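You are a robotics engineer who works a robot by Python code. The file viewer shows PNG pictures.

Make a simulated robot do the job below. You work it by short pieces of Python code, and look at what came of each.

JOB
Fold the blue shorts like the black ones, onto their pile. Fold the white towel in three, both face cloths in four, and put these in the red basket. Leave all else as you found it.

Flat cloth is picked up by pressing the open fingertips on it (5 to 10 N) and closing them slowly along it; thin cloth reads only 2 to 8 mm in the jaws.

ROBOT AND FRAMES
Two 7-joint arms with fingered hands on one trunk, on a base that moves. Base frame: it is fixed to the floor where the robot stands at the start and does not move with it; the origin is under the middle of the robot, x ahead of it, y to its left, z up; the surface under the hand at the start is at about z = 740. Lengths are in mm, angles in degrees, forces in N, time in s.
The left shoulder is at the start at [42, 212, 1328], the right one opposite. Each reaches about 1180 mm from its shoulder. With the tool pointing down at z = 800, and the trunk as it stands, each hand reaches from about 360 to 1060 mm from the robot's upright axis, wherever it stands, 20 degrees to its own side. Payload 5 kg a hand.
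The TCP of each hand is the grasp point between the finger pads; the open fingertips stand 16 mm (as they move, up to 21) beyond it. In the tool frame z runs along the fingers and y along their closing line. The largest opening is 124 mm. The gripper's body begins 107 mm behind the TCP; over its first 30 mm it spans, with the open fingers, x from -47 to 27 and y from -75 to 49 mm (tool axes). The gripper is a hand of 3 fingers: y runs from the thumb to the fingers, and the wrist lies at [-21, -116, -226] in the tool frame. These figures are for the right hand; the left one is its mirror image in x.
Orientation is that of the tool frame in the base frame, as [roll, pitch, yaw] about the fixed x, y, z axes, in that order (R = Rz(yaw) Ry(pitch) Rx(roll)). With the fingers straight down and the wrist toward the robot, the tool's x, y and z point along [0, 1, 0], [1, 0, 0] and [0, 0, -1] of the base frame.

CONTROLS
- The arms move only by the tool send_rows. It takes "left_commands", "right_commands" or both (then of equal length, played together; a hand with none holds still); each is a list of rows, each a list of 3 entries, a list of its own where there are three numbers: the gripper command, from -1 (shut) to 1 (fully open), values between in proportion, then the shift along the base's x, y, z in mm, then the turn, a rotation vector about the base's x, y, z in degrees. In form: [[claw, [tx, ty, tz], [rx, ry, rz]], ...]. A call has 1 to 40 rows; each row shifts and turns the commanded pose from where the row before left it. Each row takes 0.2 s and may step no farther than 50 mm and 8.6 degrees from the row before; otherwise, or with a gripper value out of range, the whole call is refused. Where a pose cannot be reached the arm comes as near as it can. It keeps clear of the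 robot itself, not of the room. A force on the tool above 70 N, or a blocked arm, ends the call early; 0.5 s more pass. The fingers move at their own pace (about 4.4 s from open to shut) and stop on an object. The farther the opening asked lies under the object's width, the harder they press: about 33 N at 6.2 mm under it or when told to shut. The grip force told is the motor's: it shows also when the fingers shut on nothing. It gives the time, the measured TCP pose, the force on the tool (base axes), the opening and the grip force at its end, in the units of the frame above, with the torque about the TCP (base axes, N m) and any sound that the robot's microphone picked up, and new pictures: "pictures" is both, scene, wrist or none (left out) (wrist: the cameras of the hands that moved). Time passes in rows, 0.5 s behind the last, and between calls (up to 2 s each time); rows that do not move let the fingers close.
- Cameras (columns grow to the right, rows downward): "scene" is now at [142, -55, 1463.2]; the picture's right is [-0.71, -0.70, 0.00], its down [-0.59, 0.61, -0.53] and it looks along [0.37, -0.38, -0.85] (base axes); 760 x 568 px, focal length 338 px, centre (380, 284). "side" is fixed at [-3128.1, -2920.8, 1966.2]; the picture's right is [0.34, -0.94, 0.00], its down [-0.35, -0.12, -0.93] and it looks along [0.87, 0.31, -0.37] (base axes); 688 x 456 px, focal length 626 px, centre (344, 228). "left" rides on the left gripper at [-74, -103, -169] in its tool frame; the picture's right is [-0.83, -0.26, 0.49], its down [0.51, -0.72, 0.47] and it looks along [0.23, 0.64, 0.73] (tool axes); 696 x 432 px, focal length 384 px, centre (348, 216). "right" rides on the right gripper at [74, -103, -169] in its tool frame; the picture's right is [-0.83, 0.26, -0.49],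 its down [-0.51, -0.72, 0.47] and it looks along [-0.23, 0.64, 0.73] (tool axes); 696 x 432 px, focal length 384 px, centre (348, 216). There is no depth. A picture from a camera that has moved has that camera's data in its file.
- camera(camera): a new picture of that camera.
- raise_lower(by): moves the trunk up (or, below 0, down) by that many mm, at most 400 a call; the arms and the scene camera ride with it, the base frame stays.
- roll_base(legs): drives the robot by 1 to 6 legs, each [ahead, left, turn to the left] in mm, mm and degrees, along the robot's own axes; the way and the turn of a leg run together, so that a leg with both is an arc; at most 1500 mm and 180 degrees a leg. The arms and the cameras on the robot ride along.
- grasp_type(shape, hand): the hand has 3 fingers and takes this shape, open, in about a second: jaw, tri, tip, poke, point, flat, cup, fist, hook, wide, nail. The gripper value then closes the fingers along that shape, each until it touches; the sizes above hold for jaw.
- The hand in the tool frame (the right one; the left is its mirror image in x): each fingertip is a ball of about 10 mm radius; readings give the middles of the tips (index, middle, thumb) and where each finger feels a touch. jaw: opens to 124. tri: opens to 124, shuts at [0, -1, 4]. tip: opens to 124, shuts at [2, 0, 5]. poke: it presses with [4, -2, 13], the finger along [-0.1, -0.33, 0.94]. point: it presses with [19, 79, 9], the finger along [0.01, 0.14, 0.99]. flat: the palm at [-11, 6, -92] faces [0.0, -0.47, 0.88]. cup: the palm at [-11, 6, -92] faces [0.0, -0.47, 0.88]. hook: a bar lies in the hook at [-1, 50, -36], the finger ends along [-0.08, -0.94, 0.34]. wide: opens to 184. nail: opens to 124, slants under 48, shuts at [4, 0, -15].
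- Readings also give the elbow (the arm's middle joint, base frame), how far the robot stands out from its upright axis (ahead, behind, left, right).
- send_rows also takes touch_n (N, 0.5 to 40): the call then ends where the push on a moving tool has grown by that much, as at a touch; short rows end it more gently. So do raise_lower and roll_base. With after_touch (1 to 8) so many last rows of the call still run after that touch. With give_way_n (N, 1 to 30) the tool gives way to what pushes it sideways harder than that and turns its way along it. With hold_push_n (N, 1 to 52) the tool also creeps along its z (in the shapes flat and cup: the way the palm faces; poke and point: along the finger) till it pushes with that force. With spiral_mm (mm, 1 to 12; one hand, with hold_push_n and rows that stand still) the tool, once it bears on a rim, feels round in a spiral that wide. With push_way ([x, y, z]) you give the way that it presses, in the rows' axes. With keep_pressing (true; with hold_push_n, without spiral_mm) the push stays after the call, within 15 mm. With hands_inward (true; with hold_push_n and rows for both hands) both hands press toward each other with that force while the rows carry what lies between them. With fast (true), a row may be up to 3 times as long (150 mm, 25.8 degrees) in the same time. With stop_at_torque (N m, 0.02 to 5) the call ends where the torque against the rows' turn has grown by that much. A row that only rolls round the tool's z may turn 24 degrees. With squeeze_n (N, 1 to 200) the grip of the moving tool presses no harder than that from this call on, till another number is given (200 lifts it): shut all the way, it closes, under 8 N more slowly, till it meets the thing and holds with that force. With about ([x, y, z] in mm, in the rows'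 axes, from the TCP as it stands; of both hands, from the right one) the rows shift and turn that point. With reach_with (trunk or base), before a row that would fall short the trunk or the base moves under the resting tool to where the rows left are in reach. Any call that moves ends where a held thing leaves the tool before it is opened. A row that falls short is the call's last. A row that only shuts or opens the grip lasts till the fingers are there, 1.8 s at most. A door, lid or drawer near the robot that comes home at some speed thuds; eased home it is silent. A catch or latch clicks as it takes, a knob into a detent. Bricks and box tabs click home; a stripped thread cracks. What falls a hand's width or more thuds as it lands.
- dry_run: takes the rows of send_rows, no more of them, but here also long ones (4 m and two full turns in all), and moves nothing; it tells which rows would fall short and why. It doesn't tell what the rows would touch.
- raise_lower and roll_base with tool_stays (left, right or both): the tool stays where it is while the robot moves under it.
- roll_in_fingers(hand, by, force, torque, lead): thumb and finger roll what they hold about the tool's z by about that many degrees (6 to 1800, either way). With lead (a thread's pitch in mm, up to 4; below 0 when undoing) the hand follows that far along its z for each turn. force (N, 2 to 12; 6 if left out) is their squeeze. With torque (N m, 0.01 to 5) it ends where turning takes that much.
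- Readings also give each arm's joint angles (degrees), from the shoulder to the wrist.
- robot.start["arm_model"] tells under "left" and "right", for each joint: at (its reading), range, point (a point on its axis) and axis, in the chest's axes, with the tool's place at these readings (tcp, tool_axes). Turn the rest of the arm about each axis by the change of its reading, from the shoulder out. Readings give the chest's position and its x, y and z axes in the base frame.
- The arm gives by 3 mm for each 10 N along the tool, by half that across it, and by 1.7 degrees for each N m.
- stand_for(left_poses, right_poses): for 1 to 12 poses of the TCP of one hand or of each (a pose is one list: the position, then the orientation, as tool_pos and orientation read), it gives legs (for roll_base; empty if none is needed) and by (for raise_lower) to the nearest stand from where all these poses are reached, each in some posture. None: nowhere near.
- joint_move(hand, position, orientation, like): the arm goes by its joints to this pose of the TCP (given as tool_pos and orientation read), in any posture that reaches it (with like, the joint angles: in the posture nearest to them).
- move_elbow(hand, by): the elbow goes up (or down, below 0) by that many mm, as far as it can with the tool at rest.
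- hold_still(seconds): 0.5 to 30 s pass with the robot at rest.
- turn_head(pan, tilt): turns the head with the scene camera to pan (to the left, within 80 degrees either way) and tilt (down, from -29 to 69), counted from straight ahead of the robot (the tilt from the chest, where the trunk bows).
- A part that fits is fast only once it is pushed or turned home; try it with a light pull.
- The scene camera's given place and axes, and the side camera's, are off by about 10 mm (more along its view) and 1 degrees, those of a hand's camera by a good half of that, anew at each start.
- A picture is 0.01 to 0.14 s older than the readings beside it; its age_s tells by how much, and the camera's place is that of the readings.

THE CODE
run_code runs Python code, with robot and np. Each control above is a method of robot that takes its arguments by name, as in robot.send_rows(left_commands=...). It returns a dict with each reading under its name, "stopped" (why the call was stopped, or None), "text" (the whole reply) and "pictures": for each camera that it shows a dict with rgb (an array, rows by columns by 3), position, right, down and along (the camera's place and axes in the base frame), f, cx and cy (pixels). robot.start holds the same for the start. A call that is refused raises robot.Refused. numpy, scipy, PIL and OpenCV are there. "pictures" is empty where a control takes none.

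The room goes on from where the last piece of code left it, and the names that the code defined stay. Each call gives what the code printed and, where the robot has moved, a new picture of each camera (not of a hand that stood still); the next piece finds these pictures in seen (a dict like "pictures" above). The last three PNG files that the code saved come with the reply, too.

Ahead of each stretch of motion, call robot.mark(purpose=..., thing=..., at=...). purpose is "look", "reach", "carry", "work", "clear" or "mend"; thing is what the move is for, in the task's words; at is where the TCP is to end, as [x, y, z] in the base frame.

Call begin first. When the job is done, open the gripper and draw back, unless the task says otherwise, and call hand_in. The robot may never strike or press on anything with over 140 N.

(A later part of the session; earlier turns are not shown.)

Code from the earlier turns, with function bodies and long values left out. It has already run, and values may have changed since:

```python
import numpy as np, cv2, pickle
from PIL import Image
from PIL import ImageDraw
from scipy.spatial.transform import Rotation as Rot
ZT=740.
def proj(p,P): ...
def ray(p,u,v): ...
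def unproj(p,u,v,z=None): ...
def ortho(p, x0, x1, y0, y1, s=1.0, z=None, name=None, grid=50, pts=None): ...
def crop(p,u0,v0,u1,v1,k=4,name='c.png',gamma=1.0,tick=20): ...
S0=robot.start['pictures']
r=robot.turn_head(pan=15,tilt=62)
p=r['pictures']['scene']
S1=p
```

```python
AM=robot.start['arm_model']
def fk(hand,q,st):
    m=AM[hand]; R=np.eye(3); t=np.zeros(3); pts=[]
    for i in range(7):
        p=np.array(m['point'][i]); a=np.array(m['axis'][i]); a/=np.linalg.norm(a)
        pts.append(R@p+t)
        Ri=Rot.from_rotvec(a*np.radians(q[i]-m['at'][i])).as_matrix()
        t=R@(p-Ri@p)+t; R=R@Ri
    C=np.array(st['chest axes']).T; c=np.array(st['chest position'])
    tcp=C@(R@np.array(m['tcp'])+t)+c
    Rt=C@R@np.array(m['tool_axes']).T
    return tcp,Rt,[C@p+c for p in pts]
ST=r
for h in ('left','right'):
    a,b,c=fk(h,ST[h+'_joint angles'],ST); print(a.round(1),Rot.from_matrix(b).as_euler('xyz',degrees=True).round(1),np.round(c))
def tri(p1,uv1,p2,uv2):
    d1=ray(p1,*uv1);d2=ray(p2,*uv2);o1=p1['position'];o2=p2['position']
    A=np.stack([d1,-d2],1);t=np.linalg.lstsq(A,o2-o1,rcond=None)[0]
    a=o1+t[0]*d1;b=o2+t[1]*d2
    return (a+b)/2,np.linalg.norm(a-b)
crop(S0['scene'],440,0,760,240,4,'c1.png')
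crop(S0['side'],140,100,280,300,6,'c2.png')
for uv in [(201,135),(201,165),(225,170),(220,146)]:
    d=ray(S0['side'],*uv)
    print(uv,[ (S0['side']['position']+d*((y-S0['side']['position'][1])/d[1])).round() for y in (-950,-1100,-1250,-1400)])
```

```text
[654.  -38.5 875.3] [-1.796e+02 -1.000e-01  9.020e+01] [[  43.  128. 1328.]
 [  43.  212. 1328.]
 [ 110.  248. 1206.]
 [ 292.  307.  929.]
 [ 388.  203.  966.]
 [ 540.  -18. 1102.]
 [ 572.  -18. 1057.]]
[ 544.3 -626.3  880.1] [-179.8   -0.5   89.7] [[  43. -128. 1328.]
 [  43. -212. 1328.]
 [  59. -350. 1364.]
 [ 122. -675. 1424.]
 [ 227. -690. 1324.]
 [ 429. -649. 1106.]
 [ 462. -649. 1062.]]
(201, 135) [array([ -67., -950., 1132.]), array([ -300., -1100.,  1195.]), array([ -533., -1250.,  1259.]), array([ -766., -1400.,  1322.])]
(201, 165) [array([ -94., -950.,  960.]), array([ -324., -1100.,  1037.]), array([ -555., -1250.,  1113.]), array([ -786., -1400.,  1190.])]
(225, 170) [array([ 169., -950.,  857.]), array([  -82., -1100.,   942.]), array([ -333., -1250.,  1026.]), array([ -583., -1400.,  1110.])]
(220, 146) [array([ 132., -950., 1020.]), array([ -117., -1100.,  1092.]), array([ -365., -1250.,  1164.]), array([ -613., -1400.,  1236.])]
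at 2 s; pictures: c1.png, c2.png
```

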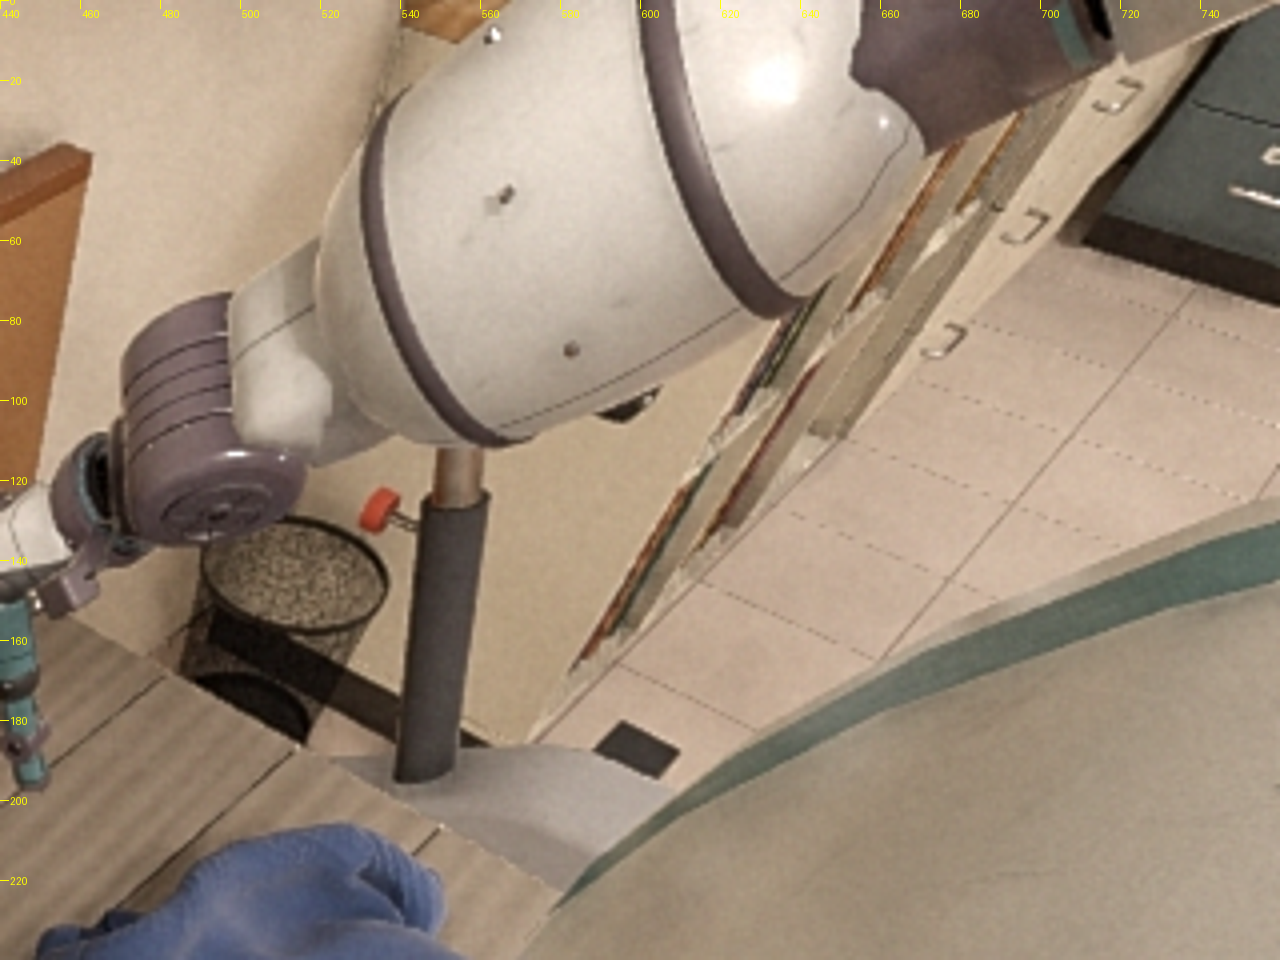

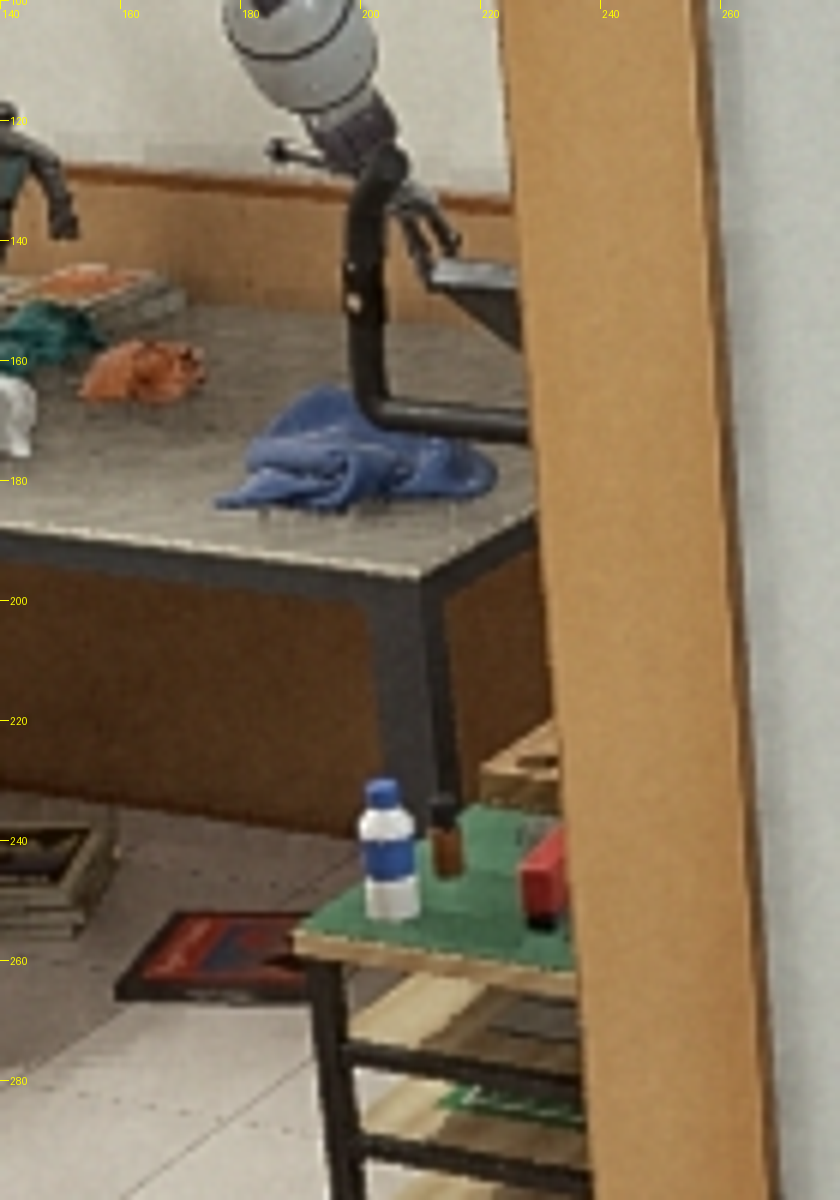

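```python
p=S0['scene']
for uv,z in [((492,153),40),((562,187),40),((596,190),40),((546,195),450),((546,195),550),((556,112),750),((556,112),850),((596,103),950),((572,187),0),((709,60),0),((660,164),0)]:
    print(uv,z,unproj(p,*uv,z).round())
p=S0['side']
for uv,z in [((210,397),0),((189,256),750),((209,196),740),((50,268),0)]:
    print(uv,z,unproj(p,*uv,z).round())
for P in [(55,-925,740),(900,-925,740),(55,590,740),(544,-626,880),(122,-675,1424)]:
    print(P,proj(p,P)[0].round(1))
```

```text
(492, 153) 40 [  952. -1935.    40.]
(562, 187) 40 [  463. -1962.    40.]
(596, 190) 40 [  304. -2082.    40.]
(546, 195) 450 [  395. -1320.   450.]
(546, 195) 550 [  370. -1196.   550.]
(556, 112) 750 [  515. -1357.   750.]
(556, 112) 850 [  462. -1175.   850.]
(596, 103) 950 [  354. -1106.   950.]
(572, 187) 0 [  428. -2059.     0.]
(709, 60) 0 [  345. -4382.     0.]
(660, 164) 0 [  119. -2666.     0.]
(210, 397) 0 [ -881. -1395.     0.]
(189, 256) 750 [ -833. -1321.   750.]
(209, 196) 740 [  -6. -931.  740.]
(50, 268) 0 [ 55. 505.  -0.]
(55, -925, 740) [213.4 192.9]
(900, -925, 740) [273.2 158.6]
(55, 590, 740) [ 21.8 169.5]
(544, -626, 880) [210.7 147.9]
(122, -675, 1424) [173.8  76.5]
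at 2 s; pictures: none, as the robot has not moved
```

```python
def brief(r,hands=('left','right')):
    print('t',r['time_s'],'stopped:',r['stopped'],'| base',r['robot x, y, heading'],'chest',r['chest position'])
    for h in hands:
        print(' ',h,'pos',r[h+'_tool_pos'],'ori',r[h+'_orientation'],'F',r[h+'_force'],'gap',r[h+'_finger_gap'],'gf',r[h+'_grasp_force'],'elb',r[h+'_elbow'],'q',r[h+'_joint angles'])
    known=('time_s','left_','right_','trunk travel','robot x','stands out','chest ','head pan')
    for l in r['text'].split('\n'):
        if l and not l.startswith(known): print('  >',l)
    for k in r:
        if 'touch' in k: print('  >',k,r[k])
robot.mark(purpose='reach',thing='blue shorts',at=[544,-626,880])
ST=robot.roll_base(legs=[[-200,-380,0]],tool_stays='right'); brief(ST)
ST=robot.turn_head(pan=-30,tilt=55)
p=ST['pictures']['scene']; S2=p
Image.fromarray(p['rgb']).resize((1520,1136),Image.LANCZOS).save('s0.png')
ortho(p,0,1000,-1100,0,1.2,name='o.png')
```

```text
t 10.7 stopped: None | base [-201.2, -376.2, -0.0] chest [-176.0, -379.2, 1333.6]
  left pos [455.0, -418.3, 876.2] ori [-179.7, 0.1, 90.2] F [0.0, -0.2, -0.1] gap 123.6 gf 0.0 elb [93.1, -73.1, 928.8] q [46.5, 14.5, -45.6, 109.2, 4.4, -93.6, 47.6]
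  right pos [545.1, -624.9, 880.3] ori [-179.7, -0.5, 89.7] F [-0.1, 0.0, 0.2] gap 123.6 gf 0.1 elb [204.0, -903.0, 1388.9] q [-58.6, 136.6, 41.4, 102.9, 41.3, -38.3, 92.8]
at 12 s; pictures: scene, left, side, s0.png, o.png
```

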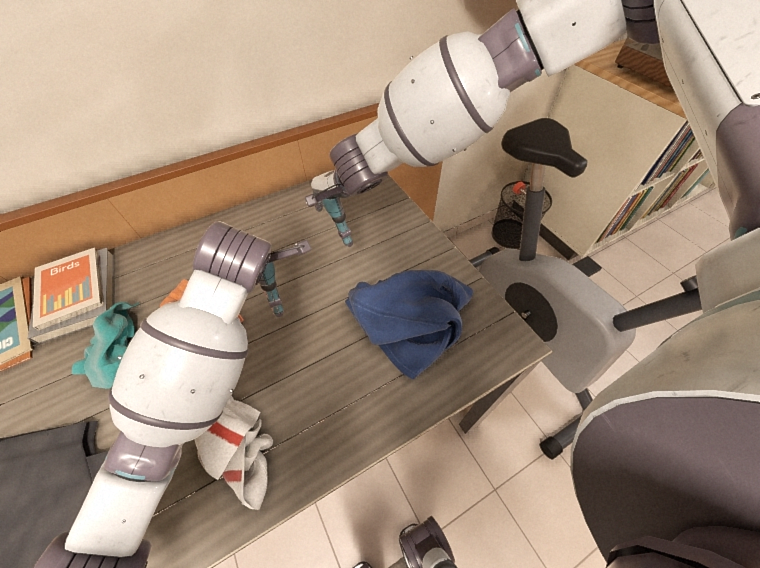

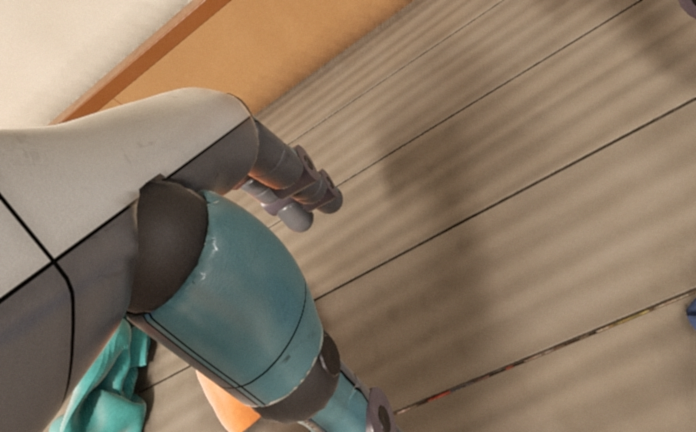

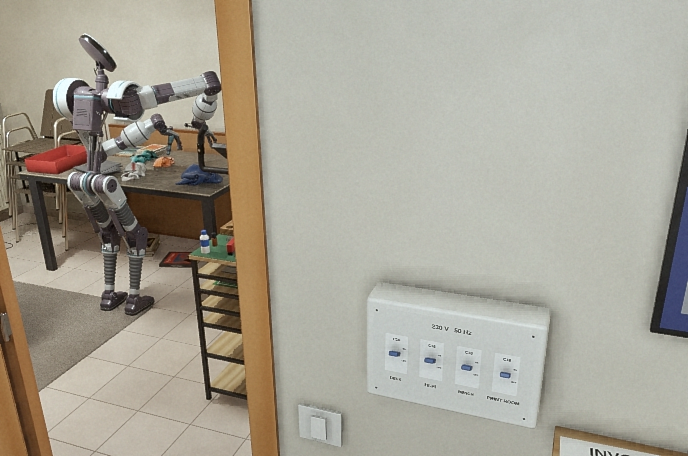

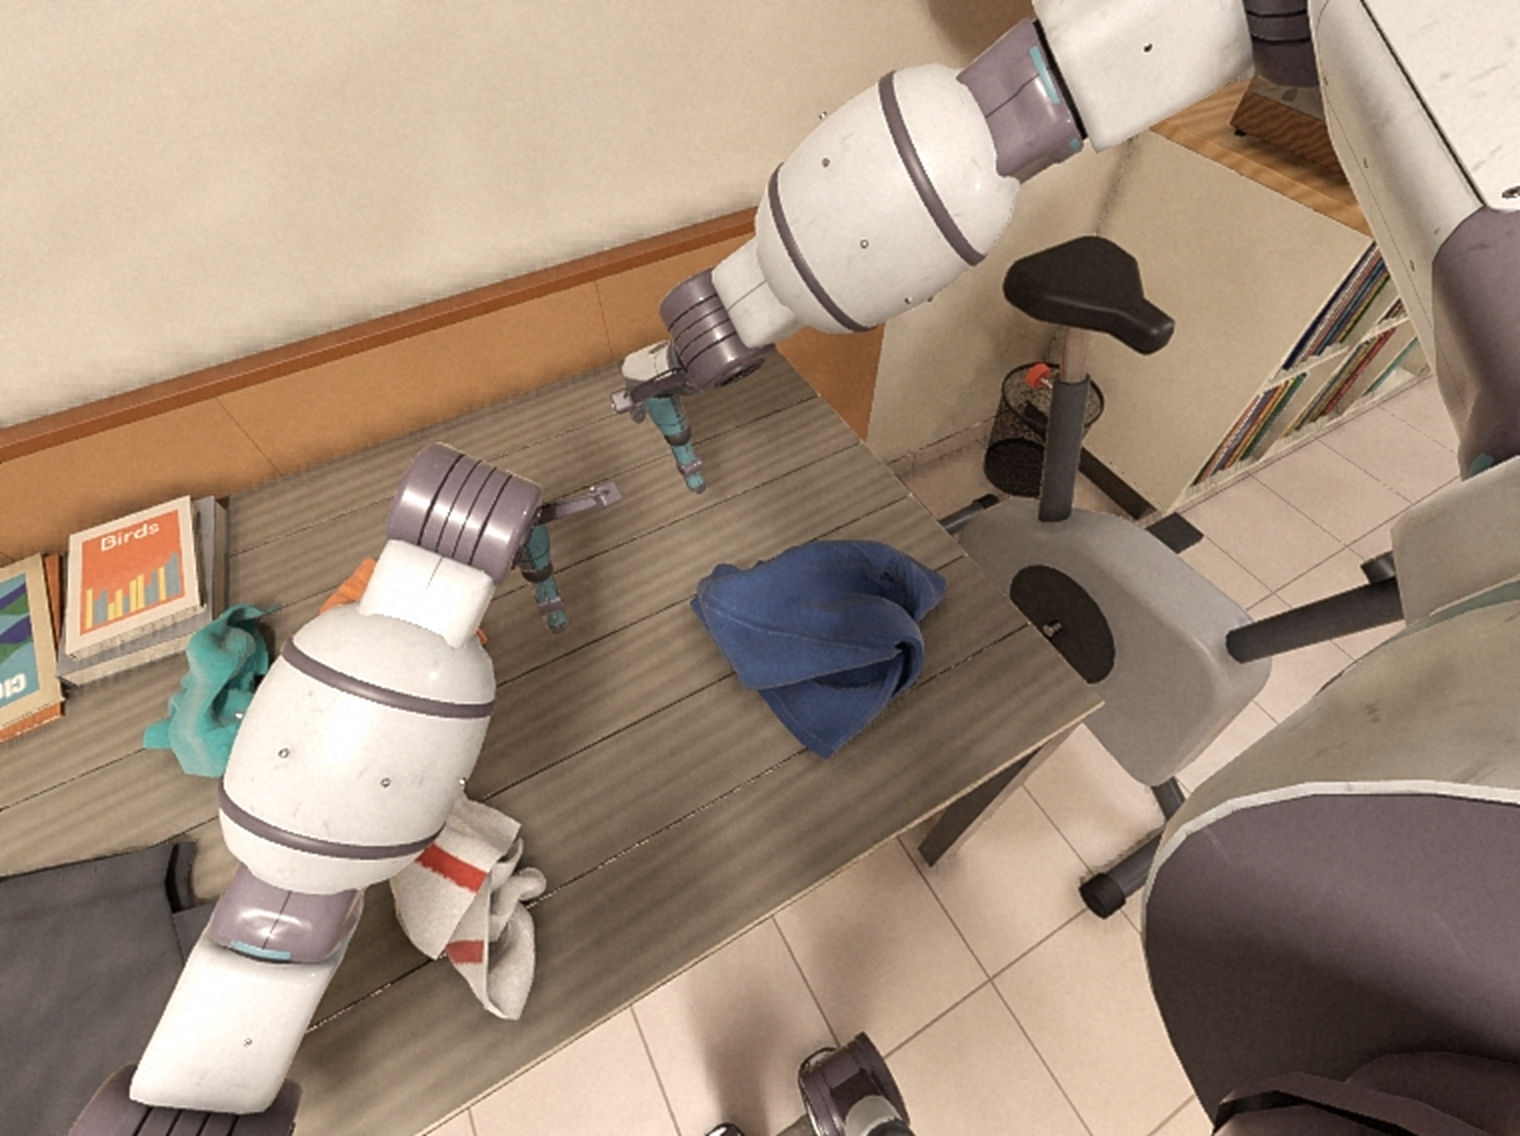

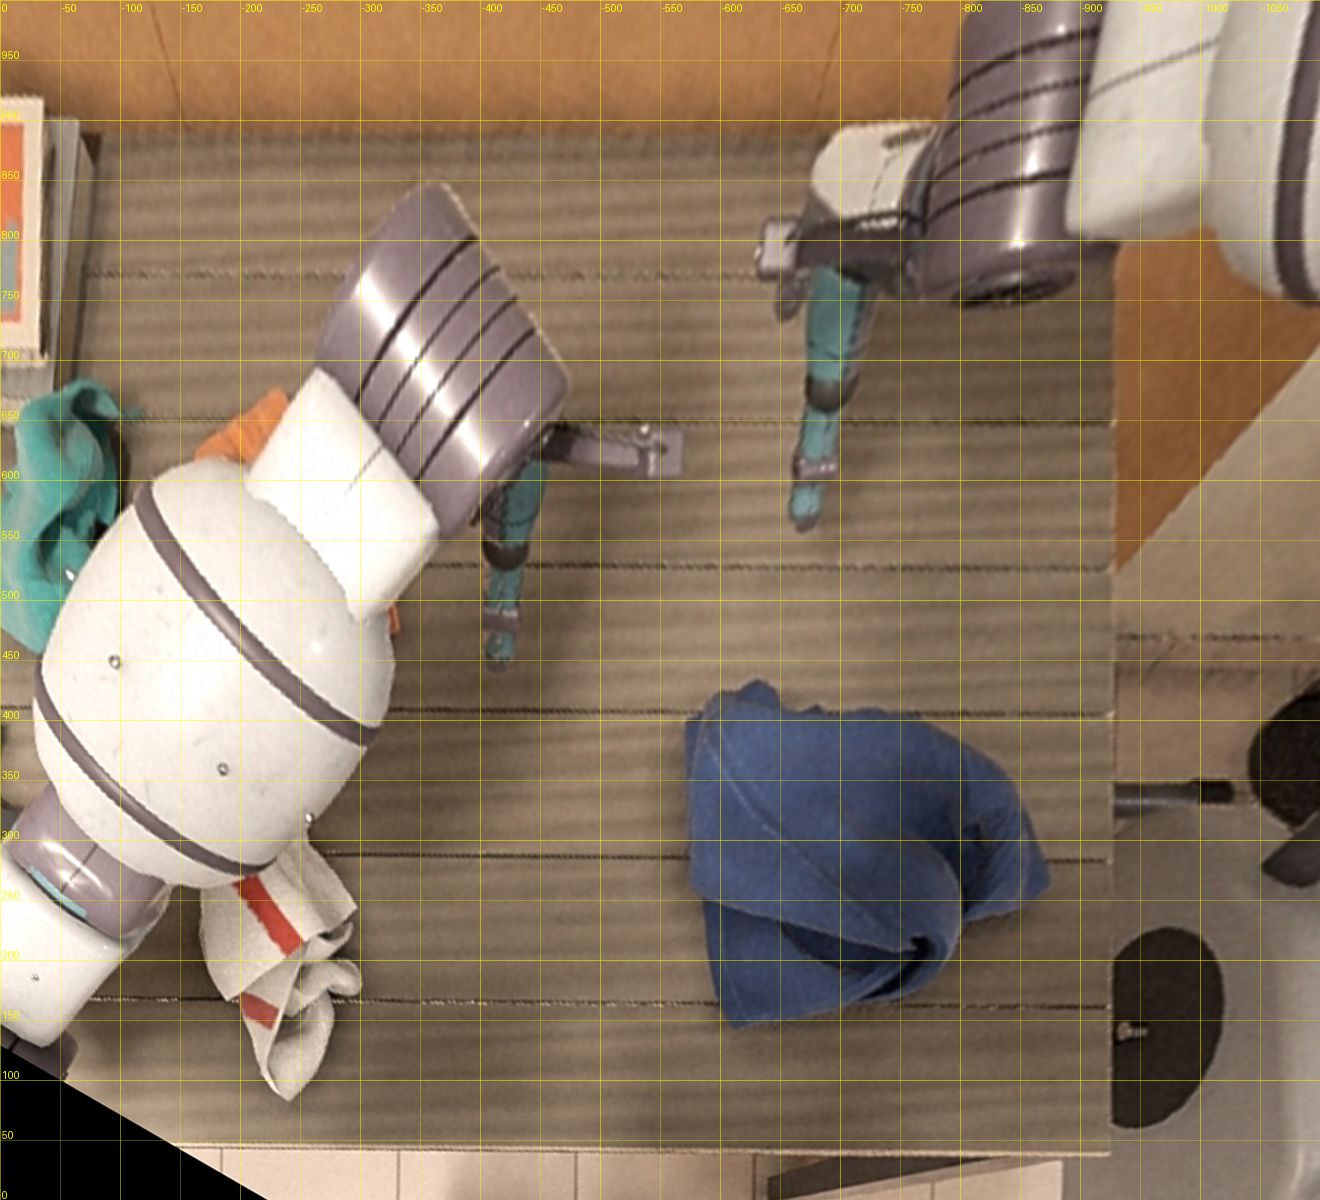

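```python
print(tri(S0['scene'],(535,127),S2,(519,188)))
print(tri(S0['scene'],(545,194),S2,(527,259)))
print(tri(S0['scene'],(555,112),S2,(536,191)))
print('foot',unproj(S2,550,447,25).round(),unproj(S2,583,395,25).round(), unproj(S2,495,252,25).round())
for uv in [(615,322),(698,297)]:
    d=ray(S2,*uv); print(uv,[ (S2['position']+d*((y-S2['position'][1])/d[1])).round() for y in (-1150,-1250,-1350)])
crop(S2,335,255,485,390,8,'c1.png',gamma=0.7,tick=10)
crop(seen['side'],165,150,235,200,16,'c2.png',gamma=0.7,tick=10)
```

```text
(array([  560.99269668, -1347.79101599,   671.12268515]), np.float64(4.883728337927134))
(array([  408.01718977, -1359.13367982,   420.17009206]), np.float64(1.8743597384258956))
(array([  490.53739674, -1317.45425541,   749.70916481]), np.float64(50.99347426220849))
foot [ -168. -1112.    25.] [  -93. -1384.    25.] [  703. -1594.    25.]
(615, 322) [array([   19., -1150.,   704.]), array([   27., -1250.,   599.]), array([   35., -1350.,   495.])]
(698, 297) [array([  -42., -1150.,   903.]), array([  -42., -1250.,   826.]), array([  -42., -1350.,   748.])]
at 12 s; pictures: c1.png, c2.png
```

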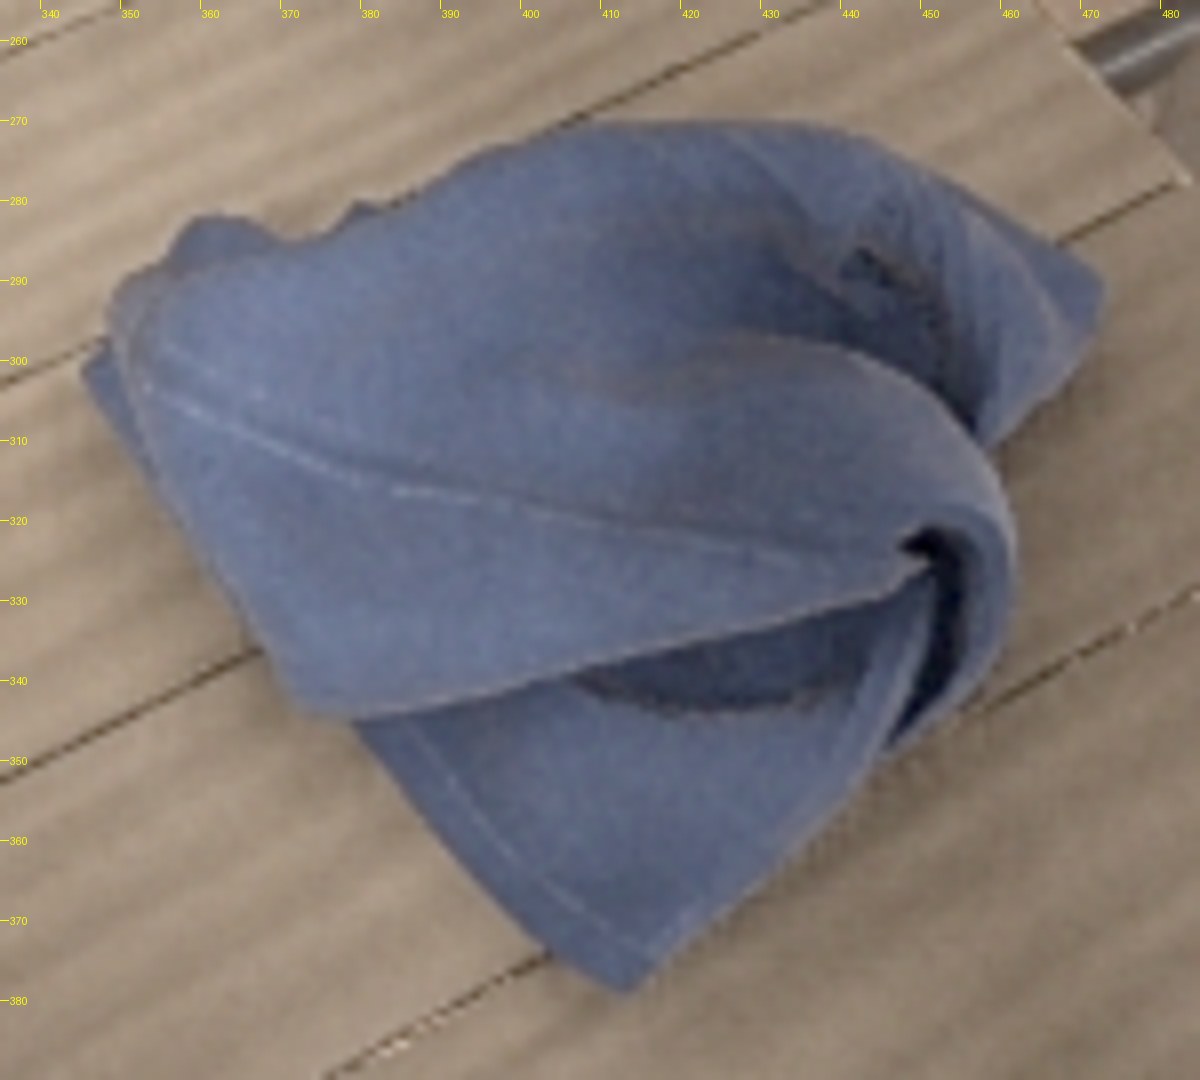

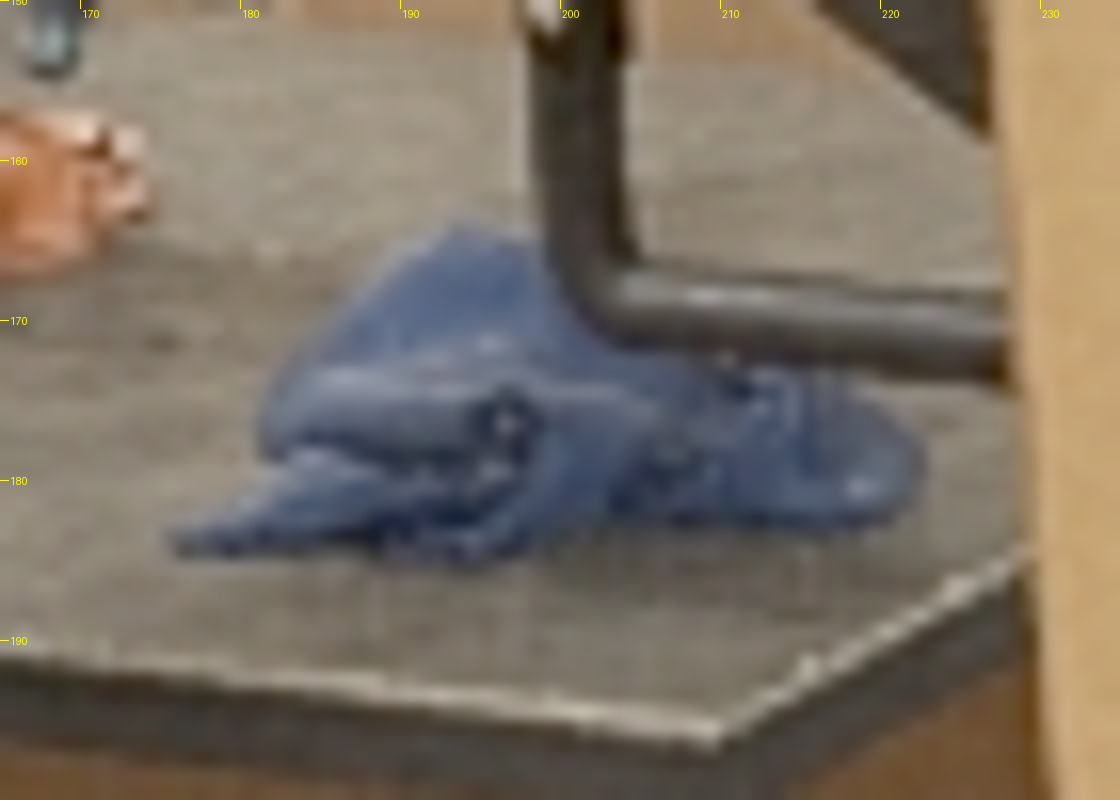

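```python
from scipy.optimize import least_squares
def RM(o): return Rot.from_euler('xyz',o,degrees=True).as_matrix()
def EU(R): return Rot.from_matrix(R).as_euler('xyz',degrees=True)
R0=RM([180,0,90])
def Rd(yaw=0,tilt=0,side=0):
    # yaw: direction (deg, base) of tool y (thumb->fingers); tilt: fingers lean toward +tool y; side: toward +tool x
    return Rot.from_euler('z',yaw,degrees=True).as_matrix()@R0@Rot.from_euler('x',-tilt,degrees=True).as_matrix()@Rot.from_euler('y',side,degrees=True).as_matrix()
def ik(hand,P,R,st,q0=None,ez=None,w=0.02):
    rg=np.array(AM[hand]['range']); q0=np.array(q0 if q0 is not None else st[hand+'_joint angles'],float)
    q0=np.clip(q0,rg[:,0]+1,rg[:,1]-1)
    def f(q):
        t,Rt,pts=fk(hand,q,st)
        e=[*(t-P),*(Rot.from_matrix(Rt@R.T).as_rotvec()*400)]
        if ez is not None: e.append((pts[3][2]-ez)*0.05)
        return np.r_[e,(q-q0)*w]
    s=least_squares(f,q0,bounds=(rg[:,0]+.5,rg[:,1]-.5))
    t,Rt,pts=fk(hand,s.x,st)
    return s.x,np.linalg.norm(t-P),np.degrees(Rot.from_matrix(Rt@R.T).magnitude()),pts
for hand,P in (('right',(250,-870,920)),('right',(320,-820,760)),('right',(700,-850,760)),('left',(400,-400,900)),('left',(400,-600,760))):
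    for ez in (1000,1100,1200,1300):
        q,e,a,pts=ik(hand,np.array(P),Rd(0),ST,q0=[30,60,-30,100,10,-50,50],ez=ez,w=0.002)
        print(hand,P,ez,q.round(),round(e,1),round(a,1),pts[3].round())
print(robot.dry_run(right_commands=[[1,[-295,-245,40],[0,0,0]]])['text'])
```

```text
right (250, -870, 920) 1000 [ 151.  119. -146.  130.   50.  -56.   25.] 1.6 0.1 [ -292. -1018.  1155.]
right (250, -870, 920) 1100 [ 151.  119. -146.  130.   50.  -56.   26.] 0.6 0.0 [ -290. -1020.  1160.]
right (250, -870, 920) 1200 [ 144.  114. -143.  130.   49.  -52.   31.] 0.0 0.0 [ -281. -1037.  1200.]
right (250, -870, 920) 1300 [ 113.  105. -122.  130.   45.  -41.   45.] 0.0 0.0 [ -244. -1062.  1300.]
right (320, -820, 760) 1000 [ -1.  46.   3. 115.  33. -56.  19.] 0.0 0.0 [-229. -934. 1000.]
right (320, -820, 760) 1100 [  1.  62. -10. 115.  31. -46.  38.] 0.0 0.0 [ -188. -1012.  1100.]
right (320, -820, 760) 1200 [ 21.  77. -42. 115.  23. -38.  61.] 0.0 0.0 [ -121. -1052.  1200.]
right (320, -820, 760) 1300 [ 107.   77. -139.  115.    8.  -33.   93.] 0.0 0.0 [  -26. -1052.  1300.]
right (700, -850, 760) 1000 [ 57.  18.   7.  51.  20. -57. -20.] 0.0 0.0 [ 161. -740. 1000.]
right (700, -850, 760) 1100 [ 68.  40. -55.  51.  59. -40.   7.] 0.0 0.0 [ 156. -875. 1100.]
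right (700, -850, 760) 1200 [  89.   43. -105.   51.   85.  -24.   17.] 0.0 0.0 [ 197. -890. 1200.]
right (700, -850, 760) 1300 [ 104.   34. -146.   51.  135.   -9.   -1.] 0.1 0.0 [ 248. -844. 1273.]
left (400, -400, 900) 1000 [ 57.  27. -62. 119.  15. -96.  66.] 0.0 0.0 [ 139.   21. 1000.]
left (400, -400, 900) 1100 [ 74.  32. -81. 119.  25. -90.  81.] 0.0 0.0 [ 202.   56. 1100.]
left (400, -400, 900) 1200 [ 91.  32. -99. 119.  32. -83.  95.] 0.0 0.0 [ 248.   57. 1200.]
left (400, -400, 900) 1300 [ 106.   28. -116.  119.   37.  -75.  107.] 0.0 0.0 [ 280.   29. 1300.]
left (400, -600, 760) 1000 [ 64.   7. -83.  92.  10. -86.  82.] 0.0 0.0 [ 193. -145. 1000.]
left (400, -600, 760) 1100 [  80.    6. -102.   92.   24.  -81.   99.] 0.0 0.0 [ 266. -151. 1100.]
left (400, -600, 760) 1200 [  94.    1. -119.   92.   35.  -73.  114.] 0.0 0.0 [ 305. -192. 1200.]
left (400, -600, 760) 1300 [ 107.   -9. -135.   92.   46.  -61.  128.] 0.0 0.0 [ 312. -268. 1300.]
every row is in reach
right fingertips at the last pose, as now bent (base frame): [[321.0, -861.0, 916.0], [322.0, -886.0, 915.0], [178.0, -870.0, 919.0]]
at 12 s; pictures: scene, side
```

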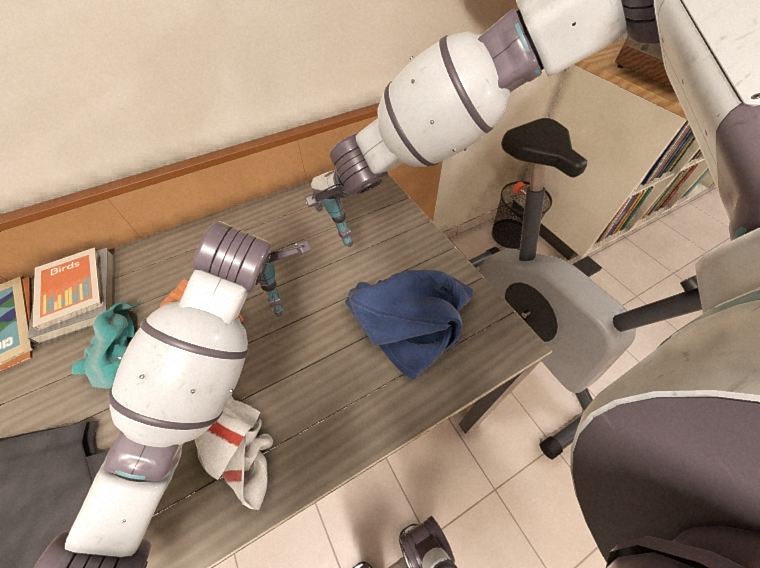

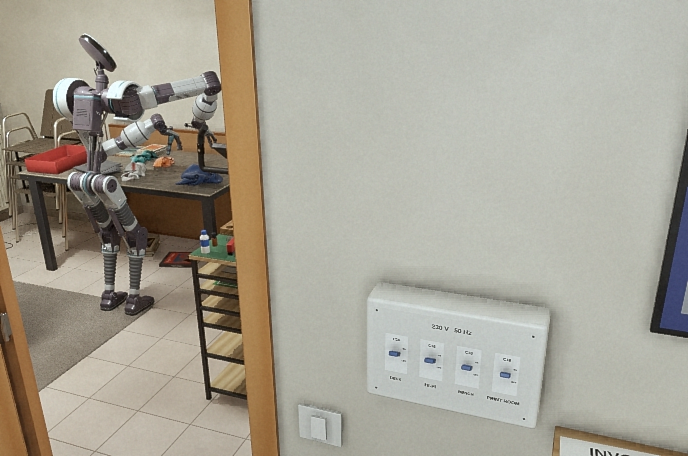

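```python
CAMT={'right':(np.array([74,-103,-169.]),np.array([[-0.83,0.26,-0.49],[-0.51,-0.72,0.47],[-0.23,0.64,0.73]])),
      'left':(np.array([-74,-103,-169.]),np.array([[-0.83,-0.26,0.49],[0.51,-0.72,0.47],[0.23,0.64,0.73]]))}
def camat(hand,P,R):
    o,A=CAMT[hand]
    return dict(position=np.array(P)+R@o,right=R@A[0],down=R@A[1],along=R@A[2],f=384.5,cx=348,cy=216)
def segdist(a,b,c,d,n=25):
    A=a+(b-a)*np.linspace(0,1,n)[:,None];B=c+(d-c)*np.linspace(0,1,n)[:,None]
    return np.min(np.linalg.norm(A[:,None]-B[None],axis=-1))
HB=[(np.array([-320,-1095,1030.]),np.array([-300,-1095,1215.])),(np.array([-200,-1025,995.]),np.array([-180,-1025,1180.]))]
def hbclear(pts): return min(segdist(a,b,*h) for h in HB for a,b in ((pts[1],pts[3]),(pts[3],pts[5])))
tg=np.array([[380,-760,790],[320,-820,770],[262,-860,750],[215,-760,770]])
for P,yaw,tilt in (((300,-850,900),-20,0),((300,-850,900),0,-15),((330,-850,900),-20,-20),((300,-880,900),-40,-15),((300,-850,780),-20,0),((300,-850,780),-60,0)):
    R=Rd(yaw,tilt)
    print(P,yaw,tilt,proj(camat('right',P,R),tg)[0].round().tolist())
    for ez,q0 in ((1400,ST['right_joint angles']),(1330,ST['right_joint angles']),(1250,[60,60,-80,110,20,-40,60]),(950,[10,40,0,110,20,-60,20])):
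        q,e,a,pts=ik('right',np.array(P),R,ST,q0=q0,ez=ez,w=0.002)
        print('   ',ez,q.round(),round(e,1),pts[3].round(),round(hbclear(pts)))
```

```text
(300, -850, 900) -20 0 [[175.0, 224.0], [238.0, 319.0], [274.0, 406.0], [113.0, 491.0]]
    1400 [-65.  88.  53. 129.  30. -55.  81.] 0.0 [ -141. -1070.  1308.] 133
    1330 [-65.  88.  53. 129.  30. -55.  81.] 0.0 [ -141. -1070.  1308.] 132
    1250 [ 135.   93. -146.  129.   30.  -55.   80.] 0.1 [ -146. -1070.  1299.] 124
    950 [  3.  36.  19. 129.  26. -84.  27.] 0.0 [-220. -880.  950.] 152
(300, -850, 900) 0 -15 [[246.0, 169.0], [271.0, 271.0], [275.0, 358.0], [122.0, 365.0]]
    1400 [-15. 103.   0. 120.  62. -40.  50.] 0.0 [  -67. -1057.  1400.] 234
    1330 [-27.  93.  19. 120.  62. -49.  43.] 0.0 [ -106. -1068.  1330.] 165
    1250 [  3.  82.  -5. 120.  60. -60.  36.] 0.0 [ -139. -1064.  1250.] 86
    950 [ 13.  37.  18. 120.  41. -98.   5.] 0.0 [-150. -887.  950.] 154
(330, -850, 900) -20 -20 [[197.0, 215.0], [260.0, 305.0], [292.0, 380.0], [148.0, 451.0]]
    1400 [-31. 107.  17. 116.  67. -48.  68.] 0.0 [  -23. -1046.  1400.] 253
    1330 [-58.  98.  50. 116.  64. -58.  62.] 0.0 [  -59. -1061.  1330.] 186
    1250 [ 43.  81. -43. 116.  61. -68.  56.] 0.0 [  -90. -1060.  1250.] 114
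    950 [  21.   37.   12.  116.   34. -105.   24.] 0.0 [-101. -882.  950.] 180
(300, -880, 900) -40 -15 [[107.0, 234.0], [212.0, 303.0], [272.0, 362.0], [145.0, 485.0]]
    1400 [-17. 103.   2. 121.  55. -54.  93.] 0.0 [  -63. -1056.  1400.] 236
    1330 [-33.  93.  24. 121.  54. -63.  86.] 0.0 [ -102. -1068.  1330.] 166
    1250 [  6.  82.  -8. 121.  51. -72.  78.] 0.0 [ -136. -1064.  1250.] 87
    950 [  13.   37.   17.  121.   27. -104.   41.] 0.0 [-151. -887.  950.] 153
(300, -850, 780) -20 0 [[212.0, 119.0], [300.0, 259.0], [350.0, 382.0], [128.0, 509.0]]
    1400 [-47. 120.   3. 120.   1. -45. 136.] 0.0 [   79. -1003.  1400.] 310
    1330 [-57. 104.  24. 120.  10. -46. 111.] 0.0 [  -22. -1052.  1330.] 208
    1250 [ 43.  83. -67. 120.  16. -50.  91.] 0.0 [ -104. -1062.  1250.] 105
    950 [ -2.  35.  12. 120.  20. -68.  30.] 0.0 [-254. -871.  950.] 164
(300, -850, 780) -60 0 [[103.0, 235.0], [288.0, 300.0], [380.0, 356.0], [329.0, 616.0]]
    1400 [-53. 131.  11. 120.  33. -61. 158.] 0.0 [ 154. -950. 1400.] 358
    1330 [-64. 115.  31. 120.  31. -71. 142.] 0.0 [   65. -1017.  1330.] 267
    1250 [  83.   74. -108.  120.   26.  -78.  128.] 0.0 [  -15. -1043.  1250.] 172
    950 [  6.  38.  -2. 120.   1. -92.  75.] 0.0 [-198. -884.  950.] 148
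at 12 s; pictures: none, as the robot has not moved
```

```python
robot.mark(purpose='reach',thing='blue shorts',at=[310,-850,890])
ST=robot.roll_base(legs=[[0,105,0]]); brief(ST)
P=np.array([310,-850,890.]);R=Rd(-15,-8)
for ez in (1150,1200,1250):
    q,e,a,pts=ik('right',P,R,ST,q0=[60,60,-80,110,20,-40,60],ez=ez,w=0.002)
    print(ez,q.round(),round(e,1),pts[3].round(),round(hbclear(pts)))
q,e,a,pts=ik('right',P,R,ST,q0=[60,60,-80,110,20,-40,60],ez=1230,w=0.002)
q0=np.array(ST['right_joint angles'])
for s in np.linspace(0,1,11):
    t,Rt,pts=fk('right',q0+(q-q0)*s,ST); print(round(s,1),t.round(),pts[3].round(),round(hbclear(pts)))
QR=q
```

```text
t 14.3 stopped: None | base [-199.2, -274.7, -0.1] chest [-175.3, -275.2, 1333.5]
  left pos [455.5, -315.5, 876.3] ori [-179.7, 0.1, 90.1] F [-0.1, -0.2, -0.1] gap 123.6 gf 0.0 elb [93.9, 30.0, 929.2] q [46.5, 14.5, -45.6, 109.2, 4.4, -93.6, 47.6]
  right pos [544.9, -522.5, 880.3] ori [-179.6, -0.5, 89.6] F [-0.1, 0.3, 0.4] gap 123.6 gf 0.2 elb [203.0, -799.9, 1389.0] q [-58.6, 136.6, 41.4, 102.9, 41.2, -38.3, 92.8]
1150 [ 142.   98. -146.  114.   54.  -49.   47.] 0.4 [-178. -964. 1278.] 115
1200 [ 142.   98. -146.  114.   54.  -49.   47.] 0.3 [-178. -964. 1278.] 115
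1250 [ 142.   98. -146.  114.   54.  -49.   47.] 0.1 [-177. -964. 1278.] 115
0.0 [ 545. -523.  881.] [ 203. -799. 1389.] 462
0.1 [ 558. -705.  980.] [ 139. -830. 1487.] 457
0.2 [ 516. -872. 1076.] [  49. -858. 1551.] 445
0.3 [  431. -1003.  1135.] [ -50. -884. 1574.] 423
0.4 [  332. -1086.  1140.] [-144. -907. 1559.] 357
0.5 [  252. -1118.  1097.] [-216. -925. 1513.] 282
0.6 [  210. -1102.  1028.] [-259. -940. 1449.] 210
0.7 [  209. -1051.   959.] [-270. -950. 1383.] 157
0.8 [ 236. -980.  910.] [-253. -957. 1326.] 127
0.9 [ 274. -908.  888.] [-218. -961. 1290.] 116
1.0 [ 310. -850.  890.] [-177. -964. 1278.] 115
at 14 s; pictures: scene, right, left, side
```

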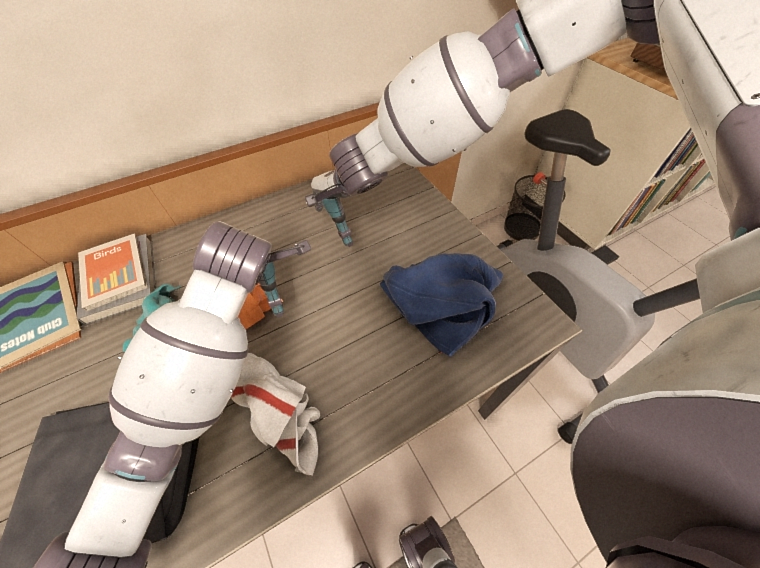

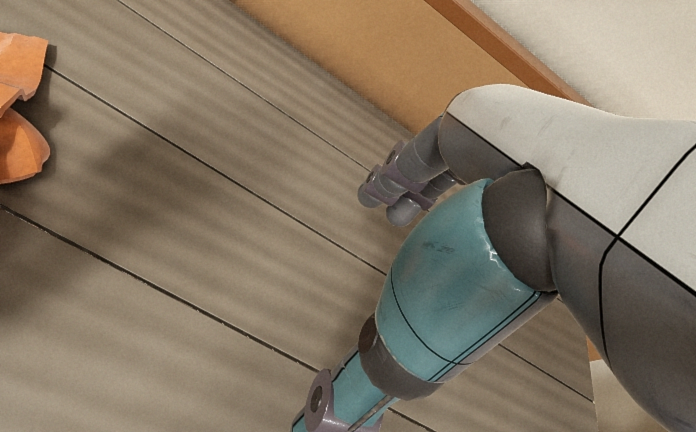

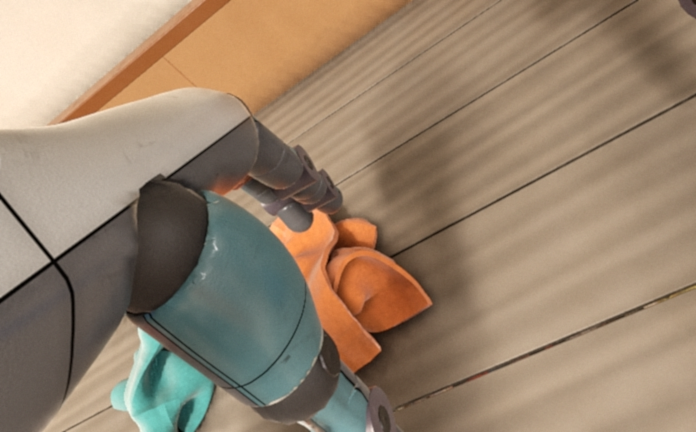

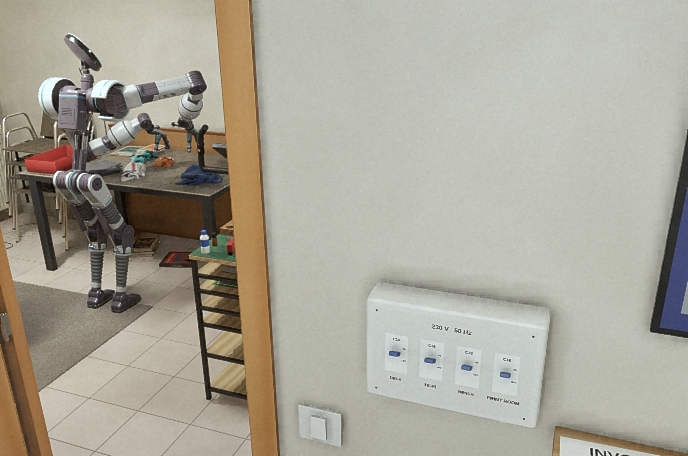

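```python
def sweep(hand,P,R,st,ezs=(900,950,1000,1050,1100,1150,1200,1250,1300),q0=None,show=True):
    q=q0 if q0 is not None else [20,30,0,100,20,-70,20]; out=[]
    for ez in ezs:
        q,e,a,pts=ik(hand,np.array(P,float),R,st,q0=q,ez=ez,w=0.01)
        out.append((ez,q,e,a,pts))
        if show: print('  ',hand,ez,q.round(),round(e,1),round(a,1),pts[3].round(),round(hbclear(pts)))
    return out
for P,R in (((310,-850,890),Rd(-15,-8)),((340,-850,870),Rd(-20,-12)),((300,-840,770),Rd(-20,0))):
    print(P); o=sweep('right',P,R,ST)
```

```text
(310, -850, 890)
   right 900 [ 18.  25.  33. 114.  28. -96.  -4.] 0.0 0.0 [-127. -704.  901.] 329
   right 950 [ 10.  36.  27. 114.  37. -89.   8.] 0.0 0.0 [-175. -782.  950.] 246
   right 1000 [  4.  45.  23. 114.  42. -82.  16.] 0.0 0.0 [-200. -835. 1000.] 190
   right 1050 [ -0.  52.  21. 114.  46. -76.  22.] 0.0 0.0 [-211. -874. 1050.] 152
   right 1100 [ -5.  59.  19. 114.  49. -70.  28.] 0.0 0.0 [-215. -905. 1100.] 122
   right 1150 [-10.  66.  19. 114.  51. -64.  33.] 0.0 0.0 [-211. -929. 1150.] 100
   right 1200 [-16.  73.  20. 114.  53. -59.  38.] 0.0 0.0 [-202. -947. 1200.] 83
   right 1250 [-27.  79.  25. 114.  54. -53.  44.] 0.0 0.0 [-188. -959. 1250.] 96
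   right 1300 [-53.  84.  47. 114.  55. -47.  49.] 0.0 0.0 [-169. -966. 1298.] 131
(340, -850, 870)
   right 900 [ 23.  24.  29. 108.  22. -98.  -1.] 0.0 0.0 [ -87. -695.  901.] 355
   right 950 [ 16.  36.  22. 108.  33. -91.  13.] 0.0 0.0 [-136. -782.  950.] 256
   right 1000 [ 11.  46.  16. 108.  39. -85.  21.] 0.0 0.0 [-158. -837. 1000.] 192
   right 1050 [  8.  54.  12. 108.  44. -79.  28.] 0.0 0.0 [-167. -878. 1050.] 149
   right 1100 [  6.  61.   8. 108.  48. -73.  34.] 0.0 0.0 [-168. -909. 1100.] 118
   right 1150 [  4.  68.   4. 108.  51. -67.  39.] 0.0 0.0 [-163. -933. 1150.] 95
   right 1200 [  3.  75.  -1. 108.  54. -61.  44.] 0.0 0.0 [-152. -949. 1200.] 83
   right 1250 [  7.  82. -10. 108.  56. -55.  49.] 0.0 0.0 [-136. -960. 1250.] 105
   right 1300 [ 37.  88. -45. 108.  58. -50.  53.] 0.0 0.0 [-118. -964. 1294.] 143
(300, -840, 770)
   right 900 [  4.  23.  27. 111.  25. -70.   5.] 0.0 0.0 [-230. -692.  900.] 316
   right 950 [ -2.  34.  21. 111.  28. -64.  17.] 0.0 0.0 [-254. -766.  950.] 253
   right 1000 [ -6.  43.  16. 111.  29. -59.  28.] 0.0 0.0 [-259. -822. 1000.] 203
   right 1050 [ -8.  52.  11. 111.  30. -55.  37.] 0.0 0.0 [-254. -866. 1050.] 164
   right 1100 [-11.  59.   7. 111.  29. -50.  47.] 0.0 0.0 [-239. -901. 1100.] 131
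   right 1150 [-12.  67.   2. 111.  28. -46.  56.] 0.0 0.0 [-217. -928. 1150.] 102
   right 1200 [-12.  75.  -4. 111.  25. -43.  67.] 0.0 0.0 [-188. -948. 1200.] 80
   right 1250 [ -4.  83. -18. 111.  21. -39.  79.] 0.0 0.0 [-151. -960. 1249.] 99
   right 1300 [ 47.  87. -73. 111.  18. -37.  89.] 0.0 0.0 [-121. -963. 1284.] 135
at 14 s; pictures: none, as the robot has not moved
```

```python
HB=[(np.array([-290,-1115,1030.]),np.array([-270,-1115,1240.])),(np.array([-210,-1055,1005.]),np.array([-190,-1055,1205.]))]
def jpath(hand,q,st):
    q0=np.array(st[hand+'_joint angles'])
    for s in np.linspace(0,1,9):
        t,Rt,pts=fk(hand,q0+(q-q0)*s,st); print('   ',round(s,2),t.round(),pts[3].round(),round(hbclear(pts)))
for P,R,ez in (((340,-850,870),Rd(-20,-12),950),((480,-760,900),Rd(-10,-8),1020)):
    o=sweep('right',P,R,ST,ezs=(900,ez)); jpath('right',o[-1][1],ST)
```

```text
right 900 [ 23.  24.  29. 108.  22. -98.  -1.] 0.0 0.0 [ -87. -695.  901.] 387
   right 950 [ 16.  36.  22. 108.  33. -91.  13.] 0.0 0.0 [-136. -782.  950.] 289
    0.0 [ 545. -523.  881.] [ 203. -799. 1389.] 480
    0.12 [ 564. -692.  965.] [ 117. -871. 1415.] 410
    0.25 [ 533. -837. 1029.] [  23. -924. 1409.] 322
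    0.38 [ 472. -947. 1058.] [ -67. -956. 1369.] 227
    0.5 [  401. -1015.  1049.] [-140. -966. 1301.] 140
    0.62 [  343. -1036.  1010.] [-187. -952. 1212.] 104
    0.75 [  311. -1012.   955.] [-202. -915. 1116.] 140
    0.88 [ 311. -947.  902.] [-183. -857. 1024.] 199
    1.0 [ 340. -850.  870.] [-136. -782.  950.] 289
   right 900 [ 40.  13.  23. 100.  10. -97. -12.] 0.0 0.0 [  49. -607.  911.] 519
   right 1020 [ 34.  46.  -6. 100.  39. -82.  21.] 0.0 0.0 [ -27. -831. 1019.] 288
    0.0 [ 545. -523.  881.] [ 203. -799. 1389.] 480
    0.12 [ 567. -705.  968.] [ 120. -866. 1428.] 420
    0.25 [ 537. -857. 1032.] [  30. -917. 1430.] 344
    0.38 [ 477. -966. 1054.] [ -54. -951. 1396.] 257
    0.5 [  418. -1023.  1035.] [-116. -965. 1331.] 172
    0.62 [  384. -1026.   988.] [-147. -960. 1246.] 112
    0.75 [ 385. -977.  934.] [-141. -935. 1156.] 132
    0.88 [ 422. -885.  899.] [ -99. -891. 1076.] 194
    1.0 [ 480. -760.  900.] [ -27. -831. 1019.] 288
at 14 s; pictures: none, as the robot has not moved
```

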